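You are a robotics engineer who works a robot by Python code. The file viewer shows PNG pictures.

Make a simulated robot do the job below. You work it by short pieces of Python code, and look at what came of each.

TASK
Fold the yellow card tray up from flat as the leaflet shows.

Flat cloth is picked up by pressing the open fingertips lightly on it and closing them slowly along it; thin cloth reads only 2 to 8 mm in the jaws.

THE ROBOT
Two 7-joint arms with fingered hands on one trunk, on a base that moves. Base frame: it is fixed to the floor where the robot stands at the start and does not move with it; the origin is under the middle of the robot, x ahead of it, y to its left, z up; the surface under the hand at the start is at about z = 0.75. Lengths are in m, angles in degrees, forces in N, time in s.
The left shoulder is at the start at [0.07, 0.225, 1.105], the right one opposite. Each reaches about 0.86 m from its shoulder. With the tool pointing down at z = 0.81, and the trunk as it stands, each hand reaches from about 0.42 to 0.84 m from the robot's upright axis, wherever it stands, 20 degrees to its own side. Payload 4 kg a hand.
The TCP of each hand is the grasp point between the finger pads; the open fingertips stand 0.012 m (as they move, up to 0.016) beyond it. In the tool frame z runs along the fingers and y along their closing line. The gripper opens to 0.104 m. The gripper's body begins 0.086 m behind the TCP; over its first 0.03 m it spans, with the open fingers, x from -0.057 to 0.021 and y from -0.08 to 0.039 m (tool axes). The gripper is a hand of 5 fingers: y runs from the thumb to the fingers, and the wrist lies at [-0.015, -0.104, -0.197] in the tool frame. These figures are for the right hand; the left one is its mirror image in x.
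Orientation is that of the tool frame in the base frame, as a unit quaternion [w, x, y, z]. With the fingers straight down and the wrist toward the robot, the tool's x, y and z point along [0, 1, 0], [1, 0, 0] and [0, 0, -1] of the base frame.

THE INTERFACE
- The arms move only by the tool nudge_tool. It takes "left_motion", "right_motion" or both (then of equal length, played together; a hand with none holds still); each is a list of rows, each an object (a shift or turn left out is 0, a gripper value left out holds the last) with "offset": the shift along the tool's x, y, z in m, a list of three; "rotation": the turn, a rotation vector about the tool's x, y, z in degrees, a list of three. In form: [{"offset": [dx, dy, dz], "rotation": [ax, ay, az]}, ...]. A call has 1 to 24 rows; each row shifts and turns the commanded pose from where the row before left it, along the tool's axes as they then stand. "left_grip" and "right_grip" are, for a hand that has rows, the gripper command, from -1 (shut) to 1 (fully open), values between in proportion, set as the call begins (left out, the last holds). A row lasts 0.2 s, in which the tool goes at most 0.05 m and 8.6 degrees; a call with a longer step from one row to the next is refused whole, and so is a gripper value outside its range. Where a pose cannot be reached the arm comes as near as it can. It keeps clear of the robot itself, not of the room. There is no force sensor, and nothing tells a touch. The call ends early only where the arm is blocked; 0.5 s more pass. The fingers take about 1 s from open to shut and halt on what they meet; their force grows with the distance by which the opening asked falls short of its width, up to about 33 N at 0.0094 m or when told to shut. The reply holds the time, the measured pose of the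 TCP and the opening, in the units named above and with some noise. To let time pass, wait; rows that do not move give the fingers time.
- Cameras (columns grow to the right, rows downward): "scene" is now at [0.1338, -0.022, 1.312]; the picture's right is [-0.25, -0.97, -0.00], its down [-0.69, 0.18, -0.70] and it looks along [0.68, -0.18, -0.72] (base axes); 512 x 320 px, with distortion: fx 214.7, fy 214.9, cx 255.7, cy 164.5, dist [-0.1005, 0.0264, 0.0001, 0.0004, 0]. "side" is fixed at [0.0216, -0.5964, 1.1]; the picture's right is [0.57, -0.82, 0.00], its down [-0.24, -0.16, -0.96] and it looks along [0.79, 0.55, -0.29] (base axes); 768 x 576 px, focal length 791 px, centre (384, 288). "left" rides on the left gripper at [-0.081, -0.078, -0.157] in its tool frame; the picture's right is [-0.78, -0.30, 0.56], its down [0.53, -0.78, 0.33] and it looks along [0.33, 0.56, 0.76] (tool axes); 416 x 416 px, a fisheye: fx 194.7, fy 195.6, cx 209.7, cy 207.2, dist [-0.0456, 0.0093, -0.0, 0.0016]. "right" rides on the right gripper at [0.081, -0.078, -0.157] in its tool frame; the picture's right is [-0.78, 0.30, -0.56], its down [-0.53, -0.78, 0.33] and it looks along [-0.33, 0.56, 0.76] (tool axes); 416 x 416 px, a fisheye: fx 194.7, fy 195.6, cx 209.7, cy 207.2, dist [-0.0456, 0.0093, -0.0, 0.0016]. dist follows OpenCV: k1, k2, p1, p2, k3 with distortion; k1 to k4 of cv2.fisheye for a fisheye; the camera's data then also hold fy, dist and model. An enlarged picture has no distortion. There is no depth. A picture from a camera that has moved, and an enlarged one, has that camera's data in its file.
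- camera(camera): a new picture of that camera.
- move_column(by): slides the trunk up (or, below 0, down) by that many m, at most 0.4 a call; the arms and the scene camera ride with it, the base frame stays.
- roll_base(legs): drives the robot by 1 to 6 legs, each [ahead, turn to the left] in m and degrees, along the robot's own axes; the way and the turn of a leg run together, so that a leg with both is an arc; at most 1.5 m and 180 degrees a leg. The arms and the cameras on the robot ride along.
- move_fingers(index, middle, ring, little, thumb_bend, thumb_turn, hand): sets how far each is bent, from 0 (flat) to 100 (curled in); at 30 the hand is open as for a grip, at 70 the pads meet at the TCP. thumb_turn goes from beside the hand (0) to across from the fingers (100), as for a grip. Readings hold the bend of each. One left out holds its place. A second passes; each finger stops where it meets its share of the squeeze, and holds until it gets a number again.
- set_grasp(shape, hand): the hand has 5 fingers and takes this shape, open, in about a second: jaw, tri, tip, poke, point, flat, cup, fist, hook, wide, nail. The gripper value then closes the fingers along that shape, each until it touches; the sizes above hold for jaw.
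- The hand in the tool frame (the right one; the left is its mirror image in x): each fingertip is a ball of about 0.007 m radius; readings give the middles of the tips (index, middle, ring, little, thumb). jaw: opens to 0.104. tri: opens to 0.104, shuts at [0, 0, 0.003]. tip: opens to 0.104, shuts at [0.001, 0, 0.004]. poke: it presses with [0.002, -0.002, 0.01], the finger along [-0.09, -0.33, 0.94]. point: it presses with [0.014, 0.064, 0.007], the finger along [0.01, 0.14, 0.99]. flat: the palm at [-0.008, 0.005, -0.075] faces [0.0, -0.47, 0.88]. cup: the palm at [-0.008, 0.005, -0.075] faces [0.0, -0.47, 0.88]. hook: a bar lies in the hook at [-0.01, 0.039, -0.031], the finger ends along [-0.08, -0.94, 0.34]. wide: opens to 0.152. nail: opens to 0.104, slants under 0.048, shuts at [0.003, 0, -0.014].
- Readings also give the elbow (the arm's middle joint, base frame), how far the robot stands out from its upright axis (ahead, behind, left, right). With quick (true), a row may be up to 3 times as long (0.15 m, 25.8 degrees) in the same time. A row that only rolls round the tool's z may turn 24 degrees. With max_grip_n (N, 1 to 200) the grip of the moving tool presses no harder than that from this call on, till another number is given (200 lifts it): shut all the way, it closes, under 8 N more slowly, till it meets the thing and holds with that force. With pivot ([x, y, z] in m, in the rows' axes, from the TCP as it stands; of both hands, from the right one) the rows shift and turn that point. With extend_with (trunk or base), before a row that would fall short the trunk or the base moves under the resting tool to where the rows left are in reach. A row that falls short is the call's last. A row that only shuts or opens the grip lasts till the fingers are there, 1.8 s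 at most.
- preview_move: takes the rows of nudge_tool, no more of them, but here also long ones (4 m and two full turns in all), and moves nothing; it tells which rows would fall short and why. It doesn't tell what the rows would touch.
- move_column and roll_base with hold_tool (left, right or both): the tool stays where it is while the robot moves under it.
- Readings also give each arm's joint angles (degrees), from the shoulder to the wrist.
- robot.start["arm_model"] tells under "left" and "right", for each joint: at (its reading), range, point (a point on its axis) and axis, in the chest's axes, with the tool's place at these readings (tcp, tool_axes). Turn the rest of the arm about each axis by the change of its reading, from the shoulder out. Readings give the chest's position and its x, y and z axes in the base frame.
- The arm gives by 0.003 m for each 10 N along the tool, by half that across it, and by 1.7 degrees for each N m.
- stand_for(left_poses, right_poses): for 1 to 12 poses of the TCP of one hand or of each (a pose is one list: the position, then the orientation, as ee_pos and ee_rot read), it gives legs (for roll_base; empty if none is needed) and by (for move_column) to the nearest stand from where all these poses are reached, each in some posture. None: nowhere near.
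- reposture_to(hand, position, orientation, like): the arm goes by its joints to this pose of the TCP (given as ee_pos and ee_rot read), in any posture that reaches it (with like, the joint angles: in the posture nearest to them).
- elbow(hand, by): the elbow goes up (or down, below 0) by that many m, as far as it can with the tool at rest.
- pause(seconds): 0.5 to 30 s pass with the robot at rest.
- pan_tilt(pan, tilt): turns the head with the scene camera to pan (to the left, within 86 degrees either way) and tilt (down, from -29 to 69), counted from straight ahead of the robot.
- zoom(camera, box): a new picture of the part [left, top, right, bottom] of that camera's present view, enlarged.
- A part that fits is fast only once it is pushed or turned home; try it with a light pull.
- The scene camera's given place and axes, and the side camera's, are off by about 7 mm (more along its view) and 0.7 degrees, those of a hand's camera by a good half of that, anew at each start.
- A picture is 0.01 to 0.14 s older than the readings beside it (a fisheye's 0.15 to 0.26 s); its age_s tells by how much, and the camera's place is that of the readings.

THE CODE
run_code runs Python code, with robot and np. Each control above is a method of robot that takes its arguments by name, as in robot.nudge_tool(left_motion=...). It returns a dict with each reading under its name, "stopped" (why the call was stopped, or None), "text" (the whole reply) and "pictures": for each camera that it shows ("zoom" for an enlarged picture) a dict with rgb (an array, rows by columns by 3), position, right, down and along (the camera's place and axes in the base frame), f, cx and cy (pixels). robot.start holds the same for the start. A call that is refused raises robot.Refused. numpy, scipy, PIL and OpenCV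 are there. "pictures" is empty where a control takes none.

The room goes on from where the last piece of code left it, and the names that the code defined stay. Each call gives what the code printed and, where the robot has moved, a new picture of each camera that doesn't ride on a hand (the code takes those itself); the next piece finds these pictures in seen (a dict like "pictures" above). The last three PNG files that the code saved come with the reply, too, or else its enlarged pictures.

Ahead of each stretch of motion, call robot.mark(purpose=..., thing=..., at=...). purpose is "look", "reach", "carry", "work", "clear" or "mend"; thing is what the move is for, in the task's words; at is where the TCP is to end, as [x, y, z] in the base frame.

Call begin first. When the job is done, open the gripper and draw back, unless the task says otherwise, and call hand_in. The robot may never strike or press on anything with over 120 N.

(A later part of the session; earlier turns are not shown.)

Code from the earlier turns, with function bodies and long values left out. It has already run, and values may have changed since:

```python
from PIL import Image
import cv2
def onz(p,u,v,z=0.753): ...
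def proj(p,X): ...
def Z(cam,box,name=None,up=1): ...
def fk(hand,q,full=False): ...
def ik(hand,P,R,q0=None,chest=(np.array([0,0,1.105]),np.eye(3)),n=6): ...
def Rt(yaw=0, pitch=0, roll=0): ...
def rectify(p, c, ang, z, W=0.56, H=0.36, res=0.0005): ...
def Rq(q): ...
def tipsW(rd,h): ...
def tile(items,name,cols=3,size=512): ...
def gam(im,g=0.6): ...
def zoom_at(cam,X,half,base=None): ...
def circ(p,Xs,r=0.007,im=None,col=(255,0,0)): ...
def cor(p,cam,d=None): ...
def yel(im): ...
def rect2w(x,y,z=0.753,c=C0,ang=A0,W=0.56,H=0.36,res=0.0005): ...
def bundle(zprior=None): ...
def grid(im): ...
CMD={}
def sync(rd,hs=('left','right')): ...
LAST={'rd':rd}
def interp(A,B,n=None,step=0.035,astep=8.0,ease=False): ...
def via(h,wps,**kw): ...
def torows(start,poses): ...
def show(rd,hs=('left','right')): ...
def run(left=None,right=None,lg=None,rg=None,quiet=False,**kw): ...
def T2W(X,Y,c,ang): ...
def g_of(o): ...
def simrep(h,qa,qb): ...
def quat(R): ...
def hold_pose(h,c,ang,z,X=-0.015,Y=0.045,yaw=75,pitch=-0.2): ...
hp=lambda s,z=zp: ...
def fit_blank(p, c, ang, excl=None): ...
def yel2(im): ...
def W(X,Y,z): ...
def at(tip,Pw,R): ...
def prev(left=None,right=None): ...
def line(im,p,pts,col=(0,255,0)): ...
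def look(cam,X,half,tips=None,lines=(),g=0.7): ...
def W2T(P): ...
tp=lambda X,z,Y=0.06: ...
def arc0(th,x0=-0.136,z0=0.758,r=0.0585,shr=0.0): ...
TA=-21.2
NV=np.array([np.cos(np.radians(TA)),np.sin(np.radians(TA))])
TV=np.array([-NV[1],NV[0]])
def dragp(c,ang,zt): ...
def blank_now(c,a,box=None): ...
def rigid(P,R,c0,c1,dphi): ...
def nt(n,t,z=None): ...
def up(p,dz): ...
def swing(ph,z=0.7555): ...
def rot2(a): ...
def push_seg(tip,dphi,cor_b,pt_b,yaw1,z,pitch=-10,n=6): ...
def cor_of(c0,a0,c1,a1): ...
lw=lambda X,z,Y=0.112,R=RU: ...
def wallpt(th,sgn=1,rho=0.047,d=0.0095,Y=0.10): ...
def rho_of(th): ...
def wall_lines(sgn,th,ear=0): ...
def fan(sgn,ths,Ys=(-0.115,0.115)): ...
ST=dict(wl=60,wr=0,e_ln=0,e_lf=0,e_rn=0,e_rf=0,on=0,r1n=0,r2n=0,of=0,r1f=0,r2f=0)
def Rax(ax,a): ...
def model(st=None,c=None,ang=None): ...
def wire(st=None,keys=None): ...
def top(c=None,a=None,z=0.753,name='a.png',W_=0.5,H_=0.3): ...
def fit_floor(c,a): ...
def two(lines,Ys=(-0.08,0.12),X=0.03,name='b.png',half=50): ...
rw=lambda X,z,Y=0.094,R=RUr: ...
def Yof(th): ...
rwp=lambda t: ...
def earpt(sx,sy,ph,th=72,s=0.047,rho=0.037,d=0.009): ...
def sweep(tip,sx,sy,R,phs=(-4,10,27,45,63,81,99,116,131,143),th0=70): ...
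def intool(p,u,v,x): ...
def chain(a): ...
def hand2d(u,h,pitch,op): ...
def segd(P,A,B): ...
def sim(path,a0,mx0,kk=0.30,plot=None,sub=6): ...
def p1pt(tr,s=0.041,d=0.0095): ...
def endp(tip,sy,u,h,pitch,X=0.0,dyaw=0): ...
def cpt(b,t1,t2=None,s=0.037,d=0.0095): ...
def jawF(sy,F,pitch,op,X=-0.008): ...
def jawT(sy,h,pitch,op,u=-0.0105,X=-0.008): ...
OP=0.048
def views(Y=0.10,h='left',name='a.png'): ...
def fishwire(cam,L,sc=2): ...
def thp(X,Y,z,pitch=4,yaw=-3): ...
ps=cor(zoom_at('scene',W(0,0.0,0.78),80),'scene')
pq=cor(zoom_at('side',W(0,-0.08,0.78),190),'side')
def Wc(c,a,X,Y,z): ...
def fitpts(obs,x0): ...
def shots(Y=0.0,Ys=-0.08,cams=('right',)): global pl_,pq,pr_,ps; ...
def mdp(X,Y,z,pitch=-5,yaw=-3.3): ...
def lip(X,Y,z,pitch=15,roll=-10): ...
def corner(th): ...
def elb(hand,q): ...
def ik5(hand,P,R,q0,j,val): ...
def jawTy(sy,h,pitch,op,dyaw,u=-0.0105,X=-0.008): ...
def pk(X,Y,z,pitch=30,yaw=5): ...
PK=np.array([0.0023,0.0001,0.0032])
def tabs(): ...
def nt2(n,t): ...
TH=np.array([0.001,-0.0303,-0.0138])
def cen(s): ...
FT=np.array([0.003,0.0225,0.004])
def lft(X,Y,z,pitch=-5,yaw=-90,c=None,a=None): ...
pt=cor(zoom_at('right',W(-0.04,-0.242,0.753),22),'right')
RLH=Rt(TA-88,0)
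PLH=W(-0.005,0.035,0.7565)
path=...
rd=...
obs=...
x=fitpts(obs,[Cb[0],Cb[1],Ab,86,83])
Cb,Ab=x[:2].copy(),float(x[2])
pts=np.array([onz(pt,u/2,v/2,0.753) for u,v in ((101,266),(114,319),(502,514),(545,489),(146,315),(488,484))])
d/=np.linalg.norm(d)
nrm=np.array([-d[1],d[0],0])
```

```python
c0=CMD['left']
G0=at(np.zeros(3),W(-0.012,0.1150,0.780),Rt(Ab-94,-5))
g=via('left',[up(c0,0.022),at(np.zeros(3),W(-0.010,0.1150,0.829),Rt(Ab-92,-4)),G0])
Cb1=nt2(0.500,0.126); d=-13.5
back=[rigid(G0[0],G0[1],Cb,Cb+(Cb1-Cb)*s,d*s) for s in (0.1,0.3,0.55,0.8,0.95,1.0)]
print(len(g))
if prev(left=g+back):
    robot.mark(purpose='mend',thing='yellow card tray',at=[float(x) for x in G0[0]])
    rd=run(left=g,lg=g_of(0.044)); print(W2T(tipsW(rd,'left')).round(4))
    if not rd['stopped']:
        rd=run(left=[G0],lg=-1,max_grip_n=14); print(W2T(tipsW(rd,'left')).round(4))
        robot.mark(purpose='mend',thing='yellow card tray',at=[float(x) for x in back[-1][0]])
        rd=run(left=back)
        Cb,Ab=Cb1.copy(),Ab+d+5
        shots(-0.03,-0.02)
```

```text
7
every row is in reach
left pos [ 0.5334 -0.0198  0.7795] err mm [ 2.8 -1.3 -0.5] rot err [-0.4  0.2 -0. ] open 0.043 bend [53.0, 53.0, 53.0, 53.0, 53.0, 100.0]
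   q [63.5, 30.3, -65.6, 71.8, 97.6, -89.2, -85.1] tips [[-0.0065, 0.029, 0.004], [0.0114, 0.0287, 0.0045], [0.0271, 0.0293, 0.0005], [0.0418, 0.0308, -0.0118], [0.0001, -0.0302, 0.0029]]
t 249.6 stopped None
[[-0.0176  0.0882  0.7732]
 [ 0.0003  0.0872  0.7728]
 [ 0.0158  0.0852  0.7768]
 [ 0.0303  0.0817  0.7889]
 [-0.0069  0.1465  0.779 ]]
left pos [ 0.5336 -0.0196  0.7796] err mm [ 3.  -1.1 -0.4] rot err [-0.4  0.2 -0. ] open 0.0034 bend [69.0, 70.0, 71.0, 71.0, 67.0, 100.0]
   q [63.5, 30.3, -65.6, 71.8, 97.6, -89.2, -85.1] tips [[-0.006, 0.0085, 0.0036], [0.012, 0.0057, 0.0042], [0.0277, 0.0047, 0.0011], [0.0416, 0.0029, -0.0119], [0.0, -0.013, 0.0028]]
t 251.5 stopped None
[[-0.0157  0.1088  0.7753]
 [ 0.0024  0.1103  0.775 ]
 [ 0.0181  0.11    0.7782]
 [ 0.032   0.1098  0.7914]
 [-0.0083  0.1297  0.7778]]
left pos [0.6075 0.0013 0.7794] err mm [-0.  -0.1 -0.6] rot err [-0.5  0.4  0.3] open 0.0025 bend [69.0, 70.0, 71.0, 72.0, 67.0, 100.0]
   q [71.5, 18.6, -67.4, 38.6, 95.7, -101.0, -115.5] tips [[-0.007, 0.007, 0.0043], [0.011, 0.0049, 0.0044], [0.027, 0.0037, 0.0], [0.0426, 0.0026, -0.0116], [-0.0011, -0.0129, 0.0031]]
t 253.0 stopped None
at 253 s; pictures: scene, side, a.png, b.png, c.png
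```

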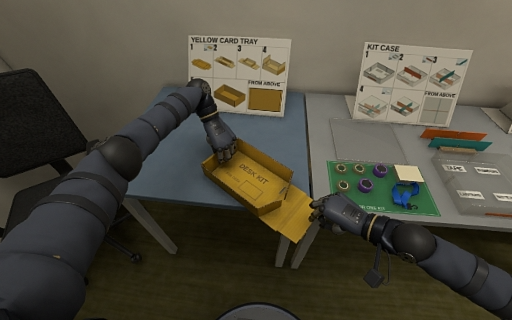

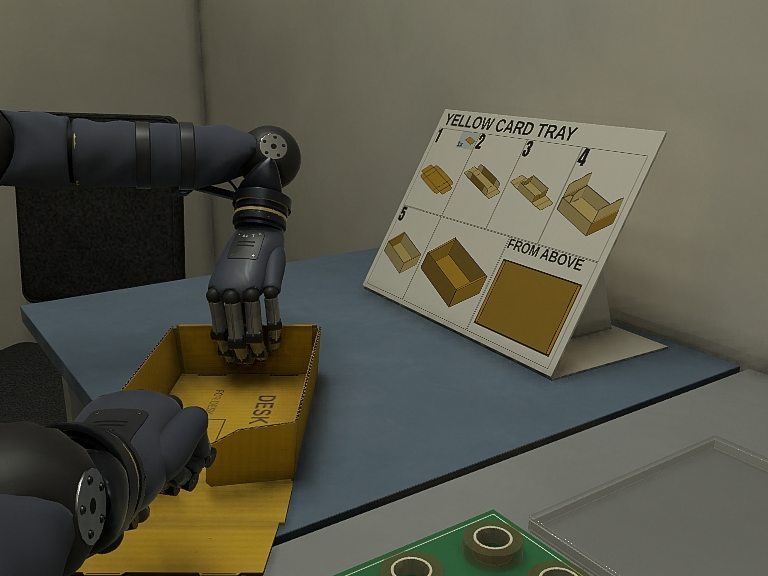

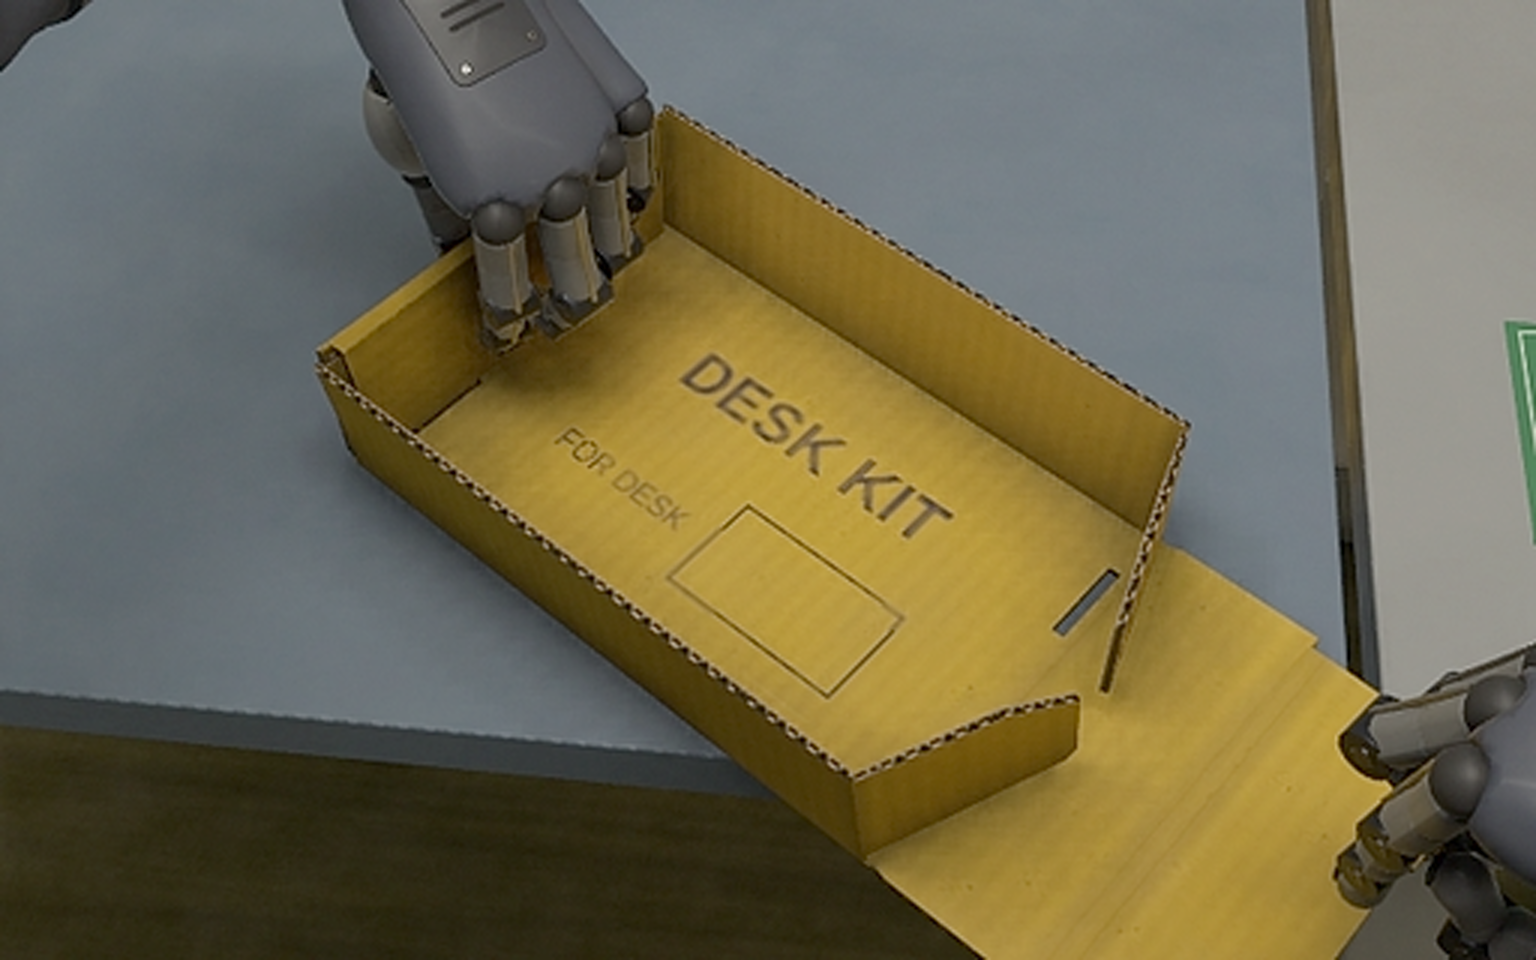

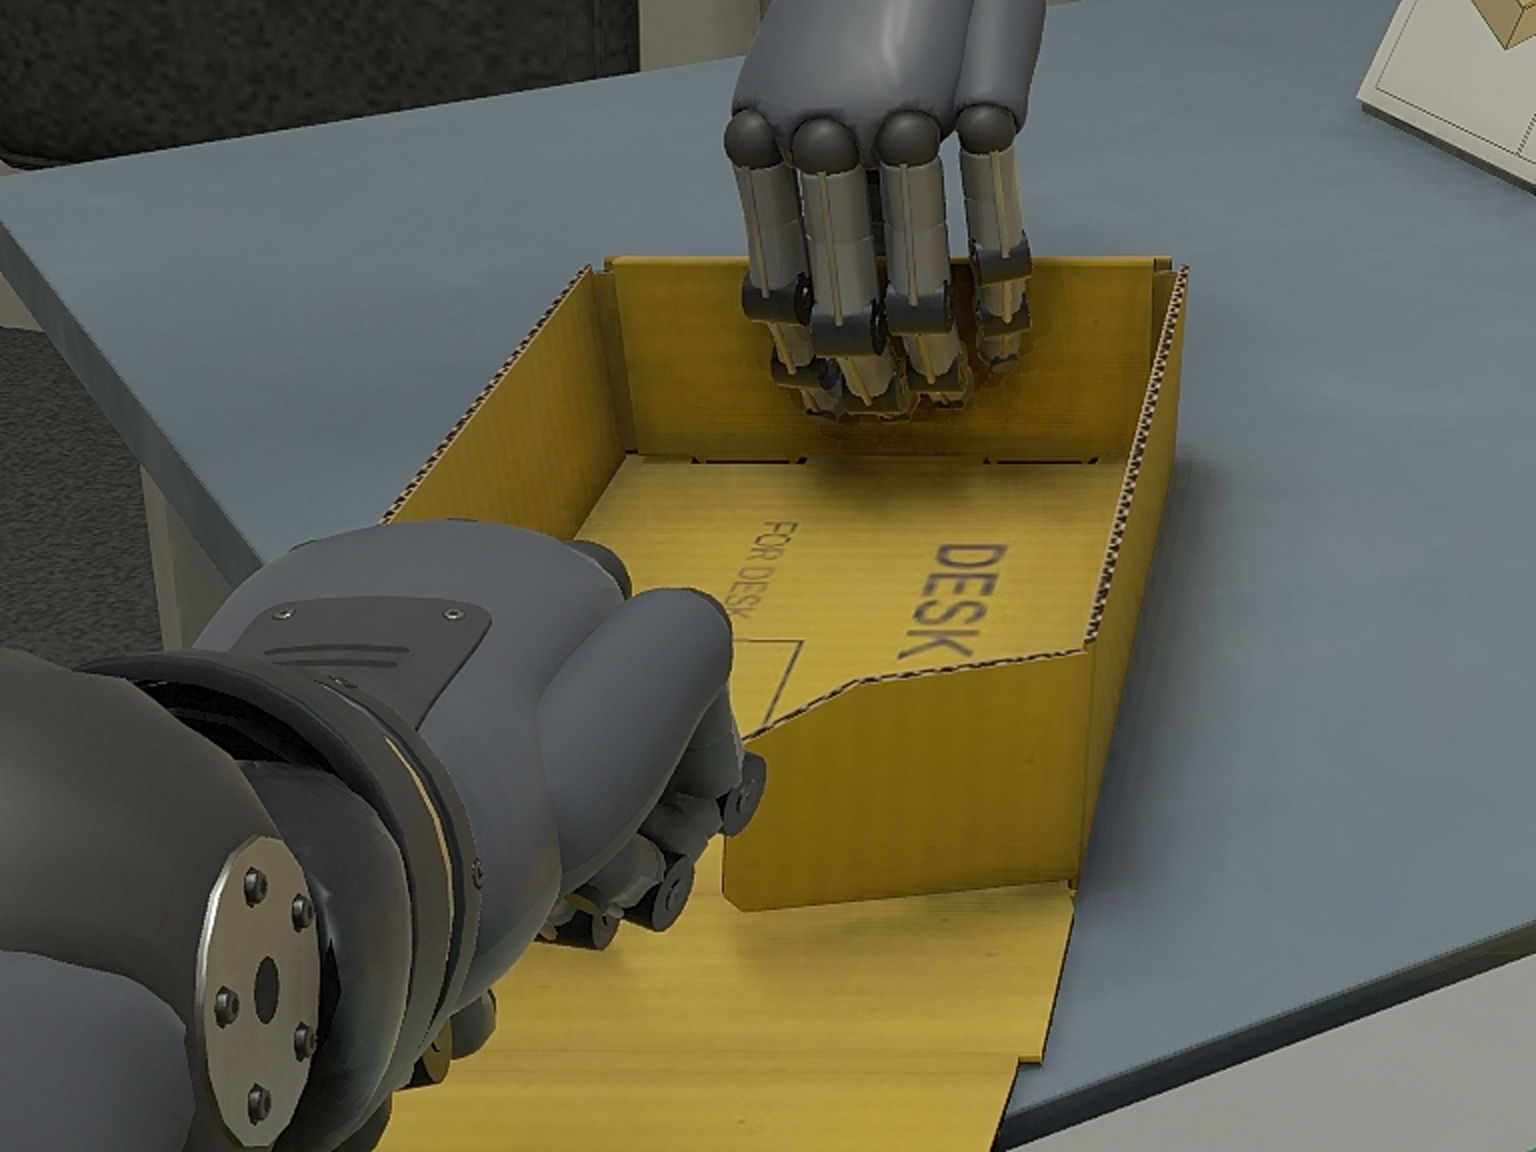

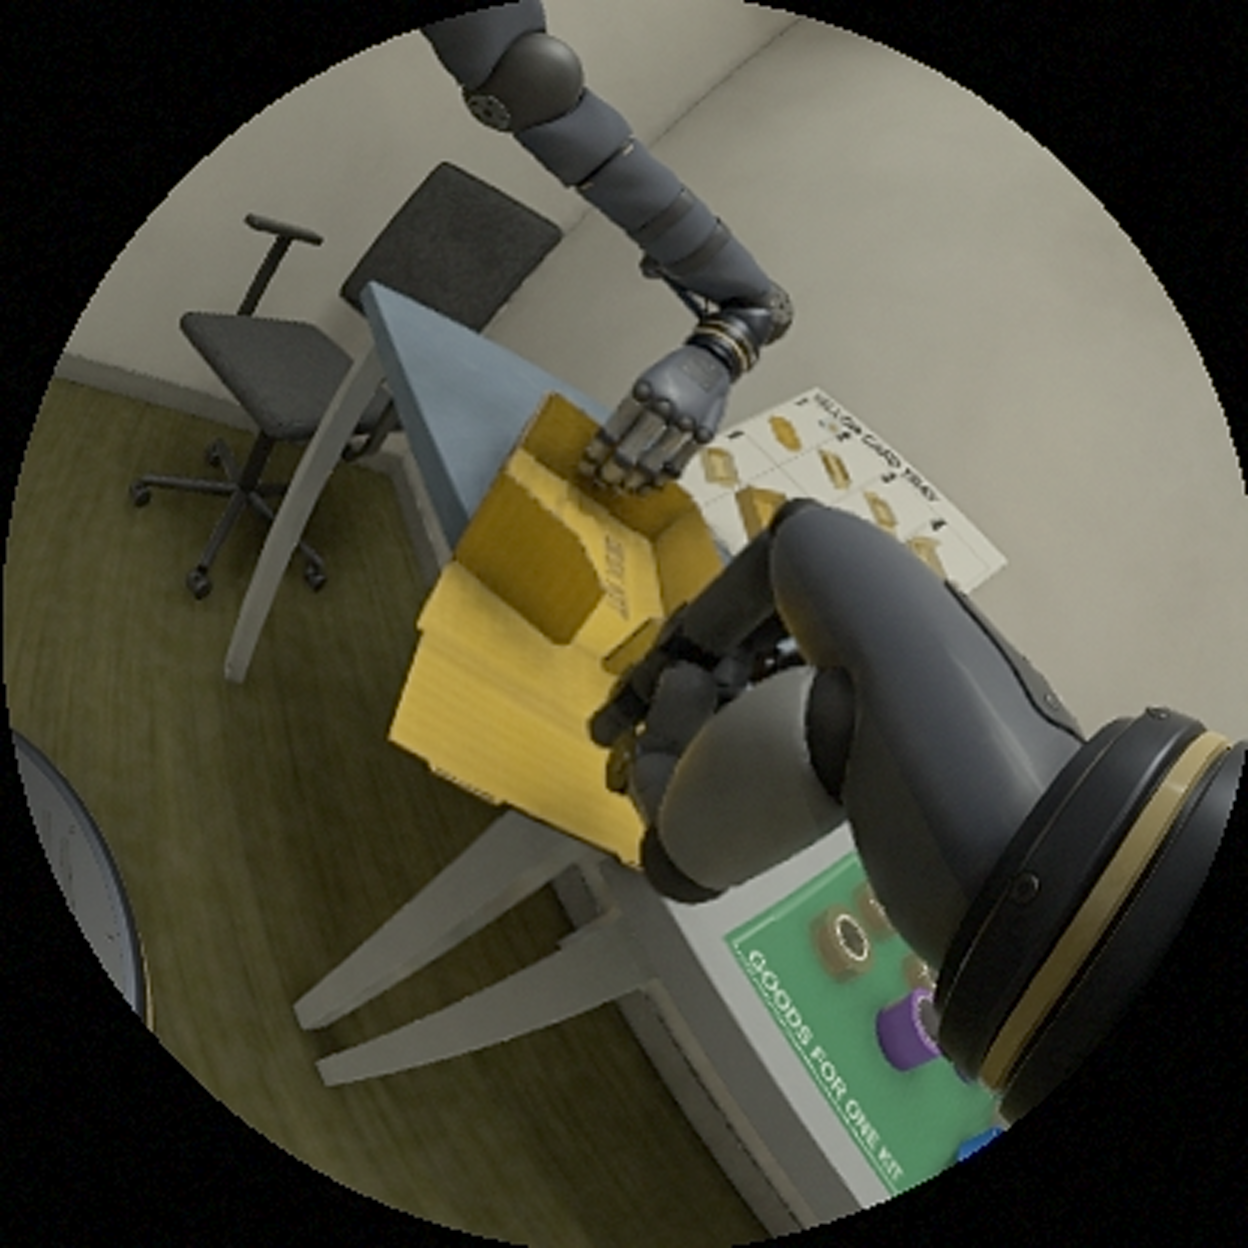

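```python
obs=[(ps,3,(1187,427),('w',1,-1)),(ps,3,(852,777),('w',-1,-1)),(ps,3,(318,368),('w',-1,1)),(ps,3,(667,107),('w',1,1)),(ps,3,(863,862),('p',-.078,-.116,.750)),(ps,3,(1317,637),('p',.0775,-.178,.753)),
     (ps,3,(1113,573),('p',.056,-.112,.753)),(ps,3,(1059,631),('p',.025,-.112,.753)),
     (pq,2,(1090,642),('w',1,-1)),(pq,2,(1185,268),('w',1,1)),(pq,2,(587,267),('w',-1,1)),(pq,2,(1042,1059),('p',.0775,-.178,.753)),(pq,2,(1096,464),('p',.056,.110,.753)),(pq,2,(691,462),('p',-.056,.110,.753))]
x=fitpts(obs,[Cb[0],Cb[1],Ab,86,83])
Cb,Ab=x[:2].copy(),float(x[2]); print(Cb@NV,Cb@TV,Ab-TA)
print(W2T(tipsW(LAST['rd'],'left')).round(4))
c0=CMD['left']; RH=Rt(Ab-90,-5)
seq=[c0,c0,c0,(W(-0.010,0.107,0.780),Rt(Ab-96,-5)),(W(-0.010,0.098,0.777),Rt(Ab-92,-5)),(W(-0.010,0.092,0.771),RH),(W(-0.010,0.092,0.763),RH),(W(-0.010,0.092,0.757),RH)]
if prev(left=seq):
    robot.mark(purpose='work',thing='floor of the yellow card tray',at=[float(x) for x in seq[-1][0]])
    rd=run(left=seq,lg=1,max_grip_n=200); print(W2T(tipsW(rd,'left')).round(4))
    robot.mark(purpose='reach',thing='second end flap of the yellow card tray',at=[float(x) for x in endp(TH,-1,-0.150,-0.0135,30)[0]])
    rd=robot.set_grasp(shape='nail',hand='right'); LAST['rd']=rd; show(rd,['right']); print(W2T(tipsW(rd,'right')).round(4))
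    L=wire({'wl':85,'wr':84},['wl','wr','floor','of','r2f'])
    a=cv2.resize(look('scene',W(0,-0.05,0.78),85,None,L),None,fx=1.5,fy=1.5)
    tile([a,fishwire('left',L,1.5),fishwire('right',L,1.5),look('side',W(0.0,0.05,0.79),110,None,L)],'a.png',2)
```

```text
[  0.5218  -0.0687 -55.8017  84.9591  84.0737] res mm [ 0.  -1.  -0.7 -0.6 -0.5 -0.3 -0.4  0.3  0.1  1.   1.2  0.9  0.8 -0.2
  0.1  0.4  0.2 -0.9 -0.2 -0.1  0.2 -0.4 -0.1 -1.4 -0.3  0.5  0.6  0.6]
0.5113201187282916 0.12466439298339811 -34.601724175838285
[[-0.0177  0.1048  0.7745]
 [ 0.0004  0.1039  0.7747]
 [ 0.0163  0.102   0.7793]
 [ 0.0316  0.0996  0.791 ]
 [-0.0086  0.1233  0.7773]]
every row is in reach
left pos [ 0.5916 -0.009   0.7667] err mm [-0.7 -0.3  9.7] rot err [-1.9  1.2  0.1] open 0.1018 bend [30.0, 32.0, 30.0, 32.0, 30.0, 97.0]
   q [67.8, 22.4, -66.6, 46.7, 98.7, -93.9, -104.2] tips [[-0.0055, 0.0586, 0.0032], [0.01, 0.0561, 0.0028], [0.0261, 0.0587, -0.0004], [0.0414, 0.0544, -0.0177], [-0.0004, -0.0597, 0.0009]]
t 256.5 stopped None
[[-0.0154  0.0329  0.7604]
 [ 0.      0.0354  0.7612]
 [ 0.0161  0.0327  0.7645]
 [ 0.0311  0.0361  0.7822]
 [-0.0106  0.1509  0.7689]]
right pos [ 0.3153 -0.1938  0.8028] err mm [-1.9  1.7 -0.4] rot err [-0.4 -0.2 -0.2] open 0.0995 bend [31.0, 93.0, 95.0, 96.0, 32.0, 97.0]
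   q [10.8, 62.2, -43.4, 131.5, 46.0, -20.7, 3.6] tips [[-0.0001, 0.0576, 0.0027], [-0.0085, -0.0042, -0.0469], [-0.0247, -0.0073, -0.0567], [-0.0367, -0.0077, -0.062], [0.0, -0.057, 0.0028]]
t 257.4 stopped None
[[-0.0121 -0.1899  0.8292]
 [-0.0046 -0.2682  0.8414]
 [ 0.0114 -0.276   0.8485]
 [ 0.0234 -0.2791  0.8529]
 [-0.0129 -0.2891  0.7719]]
at 257 s; pictures: scene, side, a.png
```

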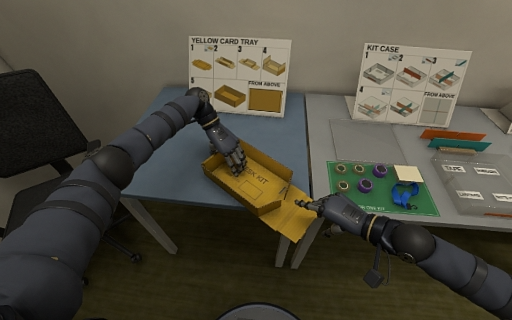

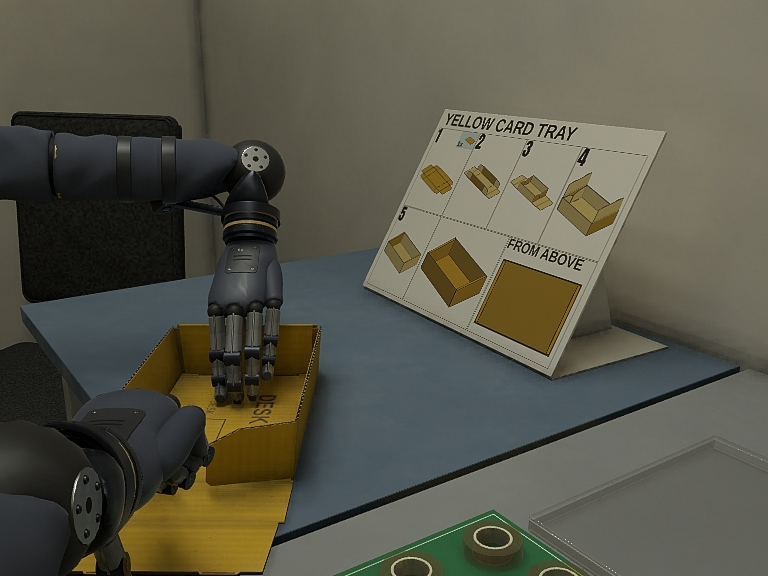

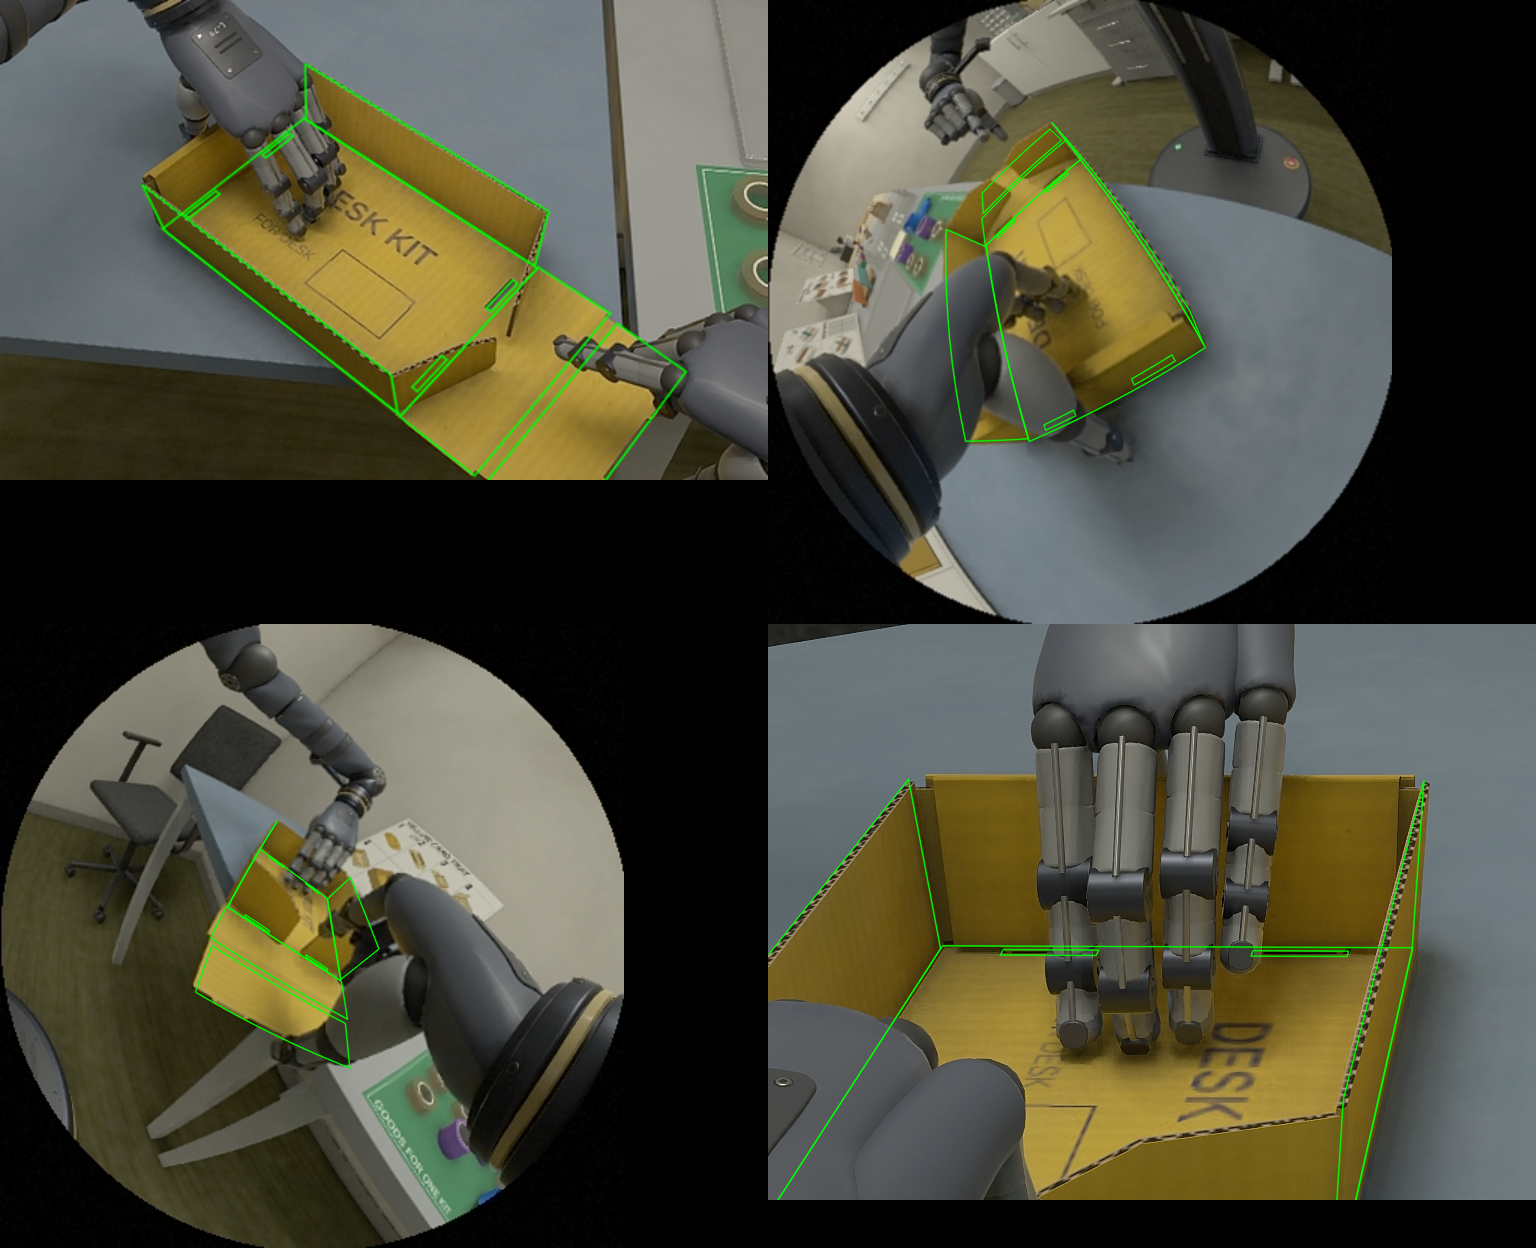

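```python
rd=LAST['rd']; CP=np.array(rd['chest position']); CA=np.array(rd['chest axes']).T
TH=np.array([0.0015,-0.0303,-0.0138]); XT=-0.010
def thr(F,pitch=30): return endp(TH,-1,F[0],F[1],pitch,XT)
app=[thr((-0.153,0.030)),thr((-0.151,0.008)),thr((-0.149,-0.010)),thr((-0.143,-0.0145)),thr((-0.126,-0.0145)),thr((-0.109,-0.0135))]
lift=[thr(cpt(b,t,s=0.040)) for b,t in ((2,1),(9,3),(20,5),(33,6),(46,7),(59,8),(71,8),(82,9),(89,12))]+[thr(cpt(90,t,s=0.038)) for t in (19,27,35)]
ret=[thr(F) for F in ((0.018,0.102),(-0.015,0.109),(-0.055,0.110),(-0.095,0.110),(-0.135,0.106))]
print([np.round(cpt(b,t,s=0.040),3).tolist() for b,t in ((2,1),(20,5),(46,7),(71,8),(89,12))],cpt(90,35,s=0.038).round(3))
prev(right=app+lift+ret)
q=np.array(rd['right_joint angles'])
for nm,p in (('under',app[-1]),('up',lift[-1]),('ret',ret[-1]),('jaw0',jawF(-1,(-0.088,0.11),40,OP)),('jaw1',jawF(-1,cpt(66,15,s=.033),40,OP)),('jaw2',jawT(-1,0.042,40,OP)),('pinch',jawT(-1,0.023,0,0.01,X=0.012))):
    out=[]
    for v in (-60,-43,-25):
        q,e=ik5('right',*p,q if abs(q[4])<150 else np.array(rd['right_joint angles']),2,v); out.append(q.round(0).astype(int).tolist())
    print(nm,out)
print([ (np.round(onz(LAST['scene'],u/1.5,v/1.5,0.75)[:2]@np.c_[NV[:2],TV[:2]],3)) for u,v in ((668,470),(690,425))])
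```

```text
[[-0.109, -0.004], [-0.103, 0.036], [-0.075, 0.08], [-0.033, 0.105], [0.007, 0.109]] [0.037 0.089]
every row is in reach
under [[22, 53, -60, 118, 36, -16, 9], [9, 46, -43, 118, 53, -24, -15], [-2, 33, -25, 118, 60, -38, -33]]
up [[43, 30, -60, 111, 38, -38, 16], [30, 21, -43, 111, 41, -49, -2], [18, 4, -25, 111, 39, -63, -22]]
ret [[36, 66, -60, 135, 42, -24, 21], [22, 61, -43, 135, 51, -30, 8], [8, 49, -25, 135, 58, -42, -6]]
jaw0 [[26, 69, -60, 132, -1, -5, 56], [11, 65, -43, 132, 52, -9, 0], [-2, 55, -25, 132, 70, -20, -24]]
jaw1 [[28, 57, -60, 126, 23, -12, 29], [15, 50, -43, 126, 50, -19, -4], [3, 37, -25, 126, 62, -33, -25]]
jaw2 [[31, 42, -60, 116, 29, -17, 19], [18, 34, -43, 116, 48, -26, -10], [7, 19, -25, 116, 55, -42, -31]]
pinch [[46, 29, -60, 106, 50, -67, 8], [34, 20, -43, 106, 43, -79, -3], [23, 4, -25, 107, 30, -91, -19]]
[array([ 0.364, -0.097]), array([ 0.396, -0.114])]
at 257 s; pictures: scene, side
```

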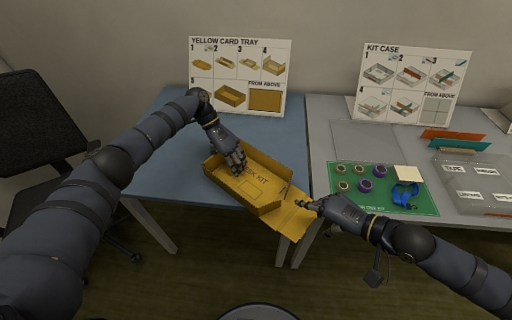

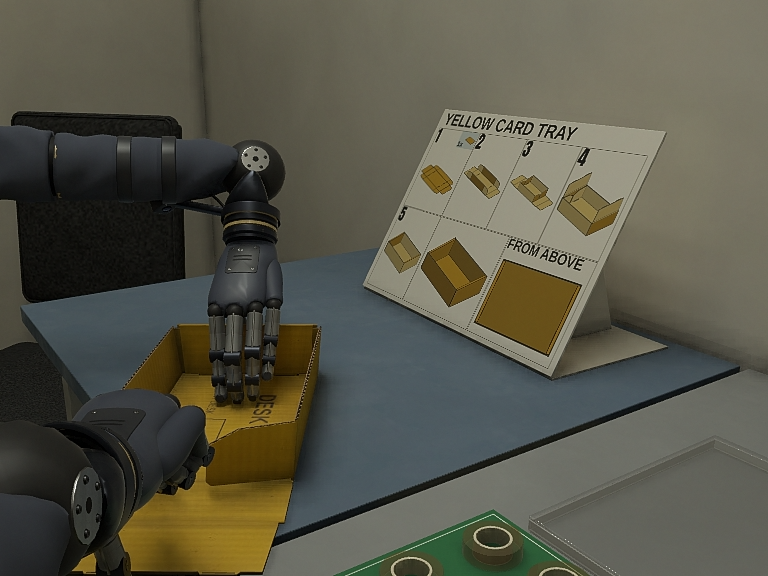

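```python
import inspect
print(len(app),len(lift),len(ret))
for nm,L in (('app',app),('lift',lift),('ret',ret)):
    print(nm)
    for P,R in L: print(np.round(W2T(P),4), np.round(R[:,2],2))
```

```text
6 12 5
app
[[-0.0085 -0.2374  0.7847]] [ 0.41  0.28 -0.87]
[[-0.0085 -0.2354  0.7627]] [ 0.41  0.28 -0.87]
[[-0.0085 -0.2334  0.7447]] [ 0.41  0.28 -0.87]
[[-0.0085 -0.2274  0.7402]] [ 0.41  0.28 -0.87]
[[-0.0085 -0.2104  0.7402]] [ 0.41  0.28 -0.87]
[[-0.0085 -0.1934  0.7412]] [ 0.41  0.28 -0.87]
lift
[[-0.0085 -0.1934  0.7505]] [ 0.41  0.28 -0.87]
[[-0.0085 -0.193   0.767 ]] [ 0.41  0.28 -0.87]
[[-0.0085 -0.1879  0.7905]] [ 0.41  0.28 -0.87]
[[-0.0085 -0.1763  0.8143]] [ 0.41  0.28 -0.87]
[[-0.0085 -0.1594  0.8345]] [ 0.41  0.28 -0.87]
[[-0.0085 -0.1382  0.8501]] [ 0.41  0.28 -0.87]
[[-0.0085 -0.1172  0.8592]] [ 0.41  0.28 -0.87]
[[-0.0085 -0.095   0.8637]] [ 0.41  0.28 -0.87]
[[-0.0085 -0.077   0.8636]] [ 0.41  0.28 -0.87]
[[-0.0085 -0.0658  0.8586]] [ 0.41  0.28 -0.87]
[[-0.0085 -0.0556  0.8523]] [ 0.41  0.28 -0.87]
[[-0.0085 -0.0473  0.8437]] [ 0.41  0.28 -0.87]
ret
[[-0.0085 -0.0664  0.8567]] [ 0.41  0.28 -0.87]
[[-0.0085 -0.0994  0.8637]] [ 0.41  0.28 -0.87]
[[-0.0085 -0.1394  0.8647]] [ 0.41  0.28 -0.87]
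[[-0.0085 -0.1794  0.8647]] [ 0.41  0.28 -0.87]
[[-0.0085 -0.2194  0.8607]] [ 0.41  0.28 -0.87]
at 257 s; pictures: none, as the robot has not moved
```

```python
print(TH,XT,OP,PK,FT)
rd=LAST['rd']
L=wire(None,None)
try:
    print(ST)
except Exception as e: print(e)
a=look('scene',W(0,-0.1,0.76),110)
b=look('side',W(0,-0.15,0.76),200)
c=gam(robot.camera(camera='right')['pictures']['right']['rgb'],0.7)
Image.fromarray(a).save('a.png');Image.fromarray(b).save('b.png');Image.fromarray(cv2.resize(c,None,fx=2,fy=2)).save('c.png')
```

```text
[ 0.0015 -0.0303 -0.0138] -0.01 0.048 [0.0023 0.0001 0.0032] [0.003  0.0225 0.004 ]
{'wl': 71, 'wr': 69, 'e_ln': 71, 'e_lf': 71, 'e_rn': 71, 'e_rf': 71, 'on': 0, 'r1n': 0, 'r2n': 0, 'of': 0, 'r1f': 0, 'r2f': 0}
at 257 s; pictures: a.png, b.png, c.png
```

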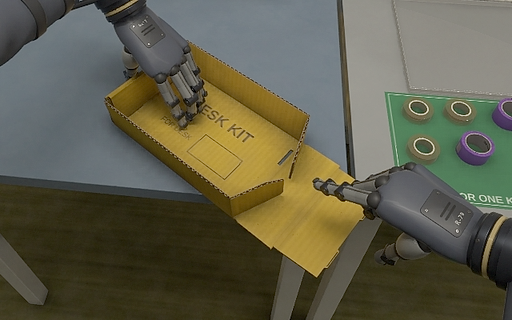

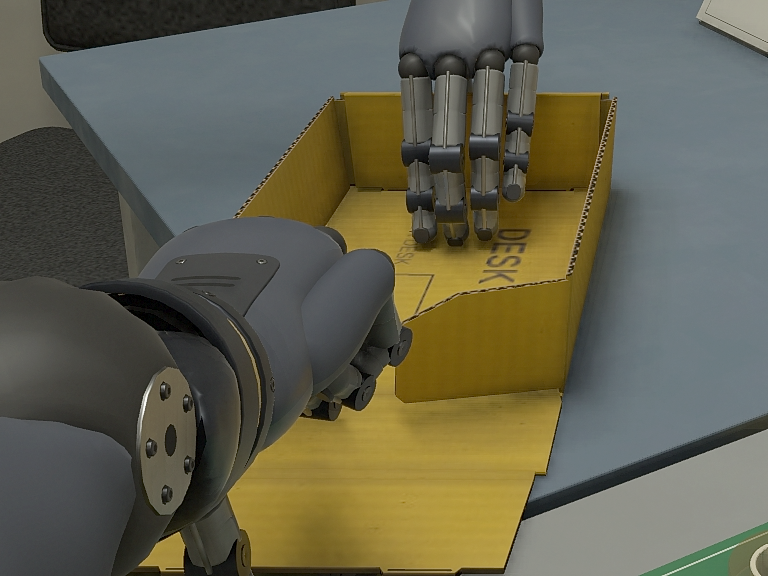

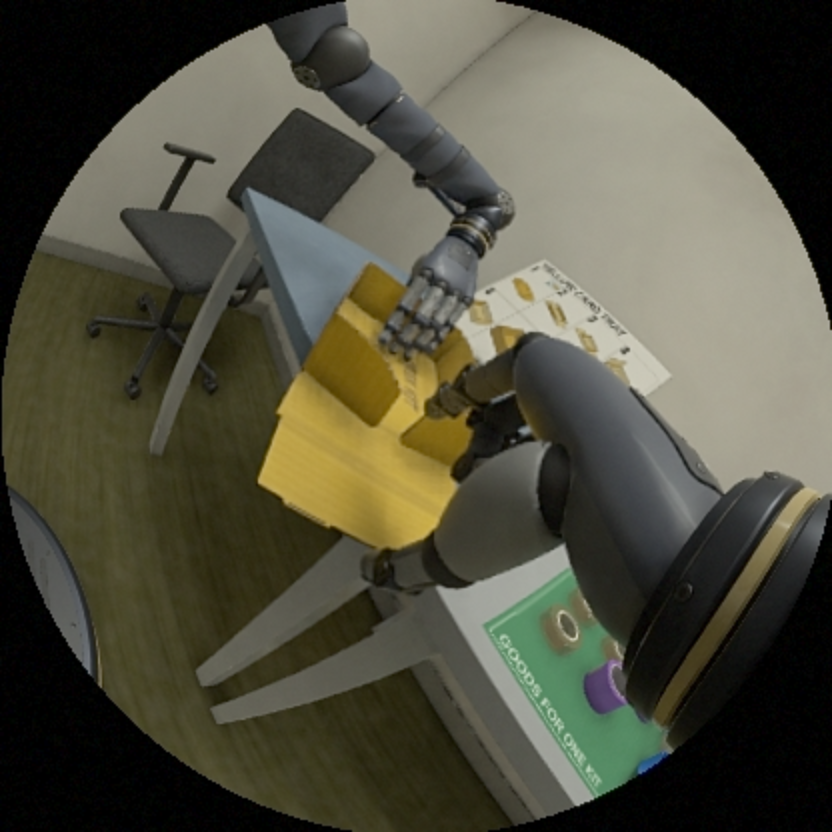

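```python
ST.update(wl=85,wr=84,on=90,r1n=90,r2n=90)
L=wire(None,['floor','wl','wr','of','r1f','r2f','e_lf','e_rf'])
tp=np.array([P+R@TH for P,R in app])
a=look('scene',W(0,-0.13,0.76),80,lines=L,tips=tp)
b=look('side',W(0,-0.15,0.76),200,lines=L,tips=tp)
Image.fromarray(cv2.resize(a,None,fx=2,fy=2)).save('a.png');Image.fromarray(b).save('b.png');Image.fromarray(fishwire('right',L+[tp],2)).save('c.png')
print(np.round(W2T(tp),4)); print(np.round([[p[:2]@NV[:2],p[:2]@TV[:2]] for p in tp],3))
```

```text
[[-0.01   -0.2705  0.7815]
 [-0.01   -0.2685  0.7595]
 [-0.01   -0.2665  0.7415]
 [-0.01   -0.2605  0.737 ]
 [-0.01   -0.2435  0.737 ]
 [-0.01   -0.2265  0.738 ]]
[[ 0.349 -0.092]
 [ 0.351 -0.091]
 [ 0.352 -0.089]
 [ 0.355 -0.084]
 [ 0.365 -0.07 ]
 [ 0.374 -0.056]]
at 257 s; pictures: a.png, b.png, c.png
```

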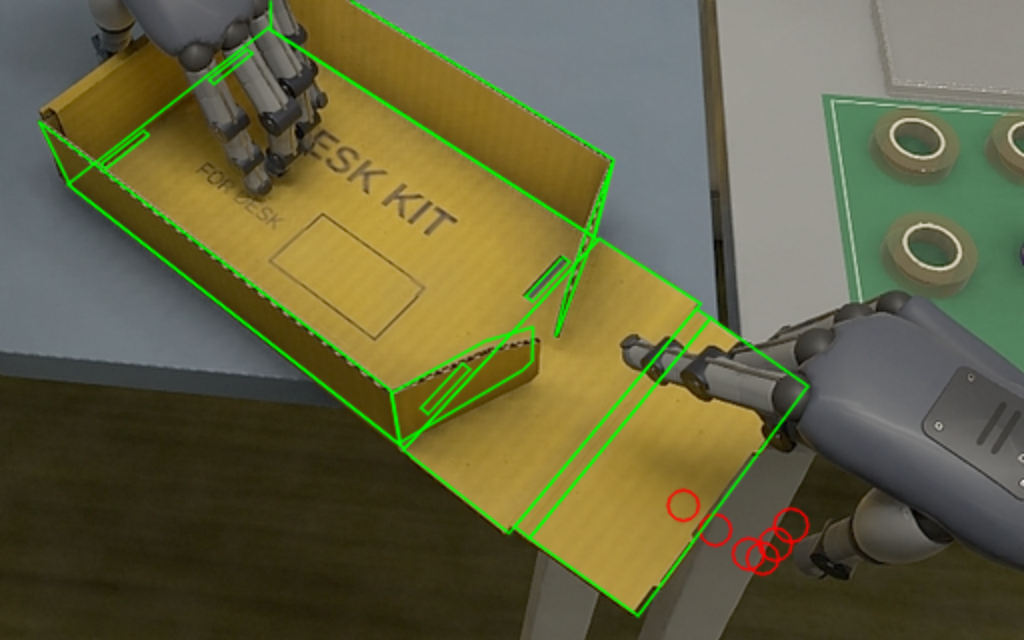

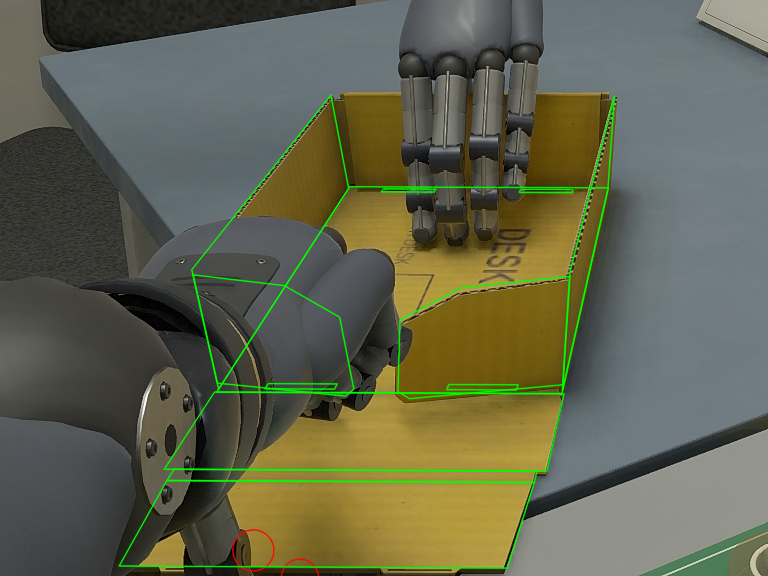

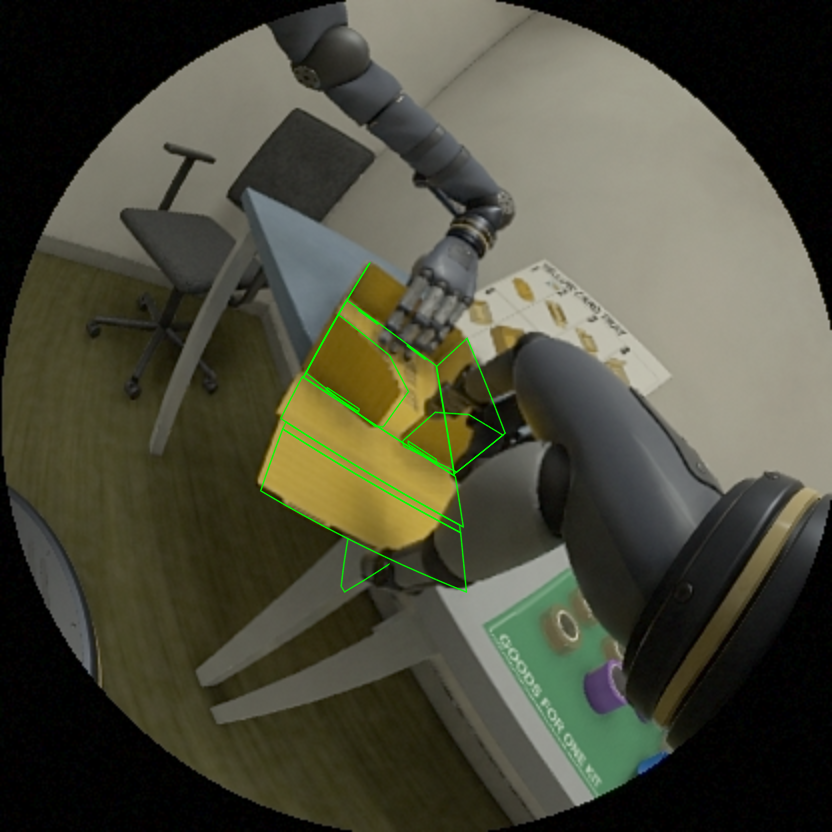

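```python
robot.mark(purpose='reach',thing='second end flap of the yellow card tray',at=[float(v) for v in app[-1][0]])
rd=run(right=app,rg=g_of(0.046))
print(np.round(W2T(tipsW(rd,'right')),4))
a=look('scene',W(0,-0.17,0.76),80,lines=L,tips=tipsW(rd,'right'))
b=look('side',W(0,-0.15,0.76),200)
Image.fromarray(cv2.resize(a,None,fx=2,fy=2)).save('a.png');Image.fromarray(b).save('b.png');Image.fromarray(fishwire('right',[],2)).save('c.png')
```

```text
right pos [ 0.3553 -0.1695  0.7421] err mm [-1.8  0.8  0.9] rot err [-0.4 -0.3 -0.1] open 0.0473 bend [62.0, 93.0, 95.0, 96.0, 38.0, 100.0]
   q [15.0, 50.2, -51.0, 118.9, 44.2, -19.5, -2.8] tips [[0.0012, 0.0291, -0.014], [-0.009, -0.0026, -0.0471], [-0.025, -0.0072, -0.0544], [-0.0358, -0.0077, -0.0619], [0.002, -0.0329, -0.0136]]
t 259.1 stopped None
[[-0.0116 -0.1762  0.7688]
 [-0.0016 -0.2202  0.7817]
 [ 0.0144 -0.2279  0.7858]
 [ 0.0251 -0.2321  0.7921]
 [-0.0122 -0.2297  0.7374]]
at 259 s; pictures: scene, side, a.png, b.png, c.png
```

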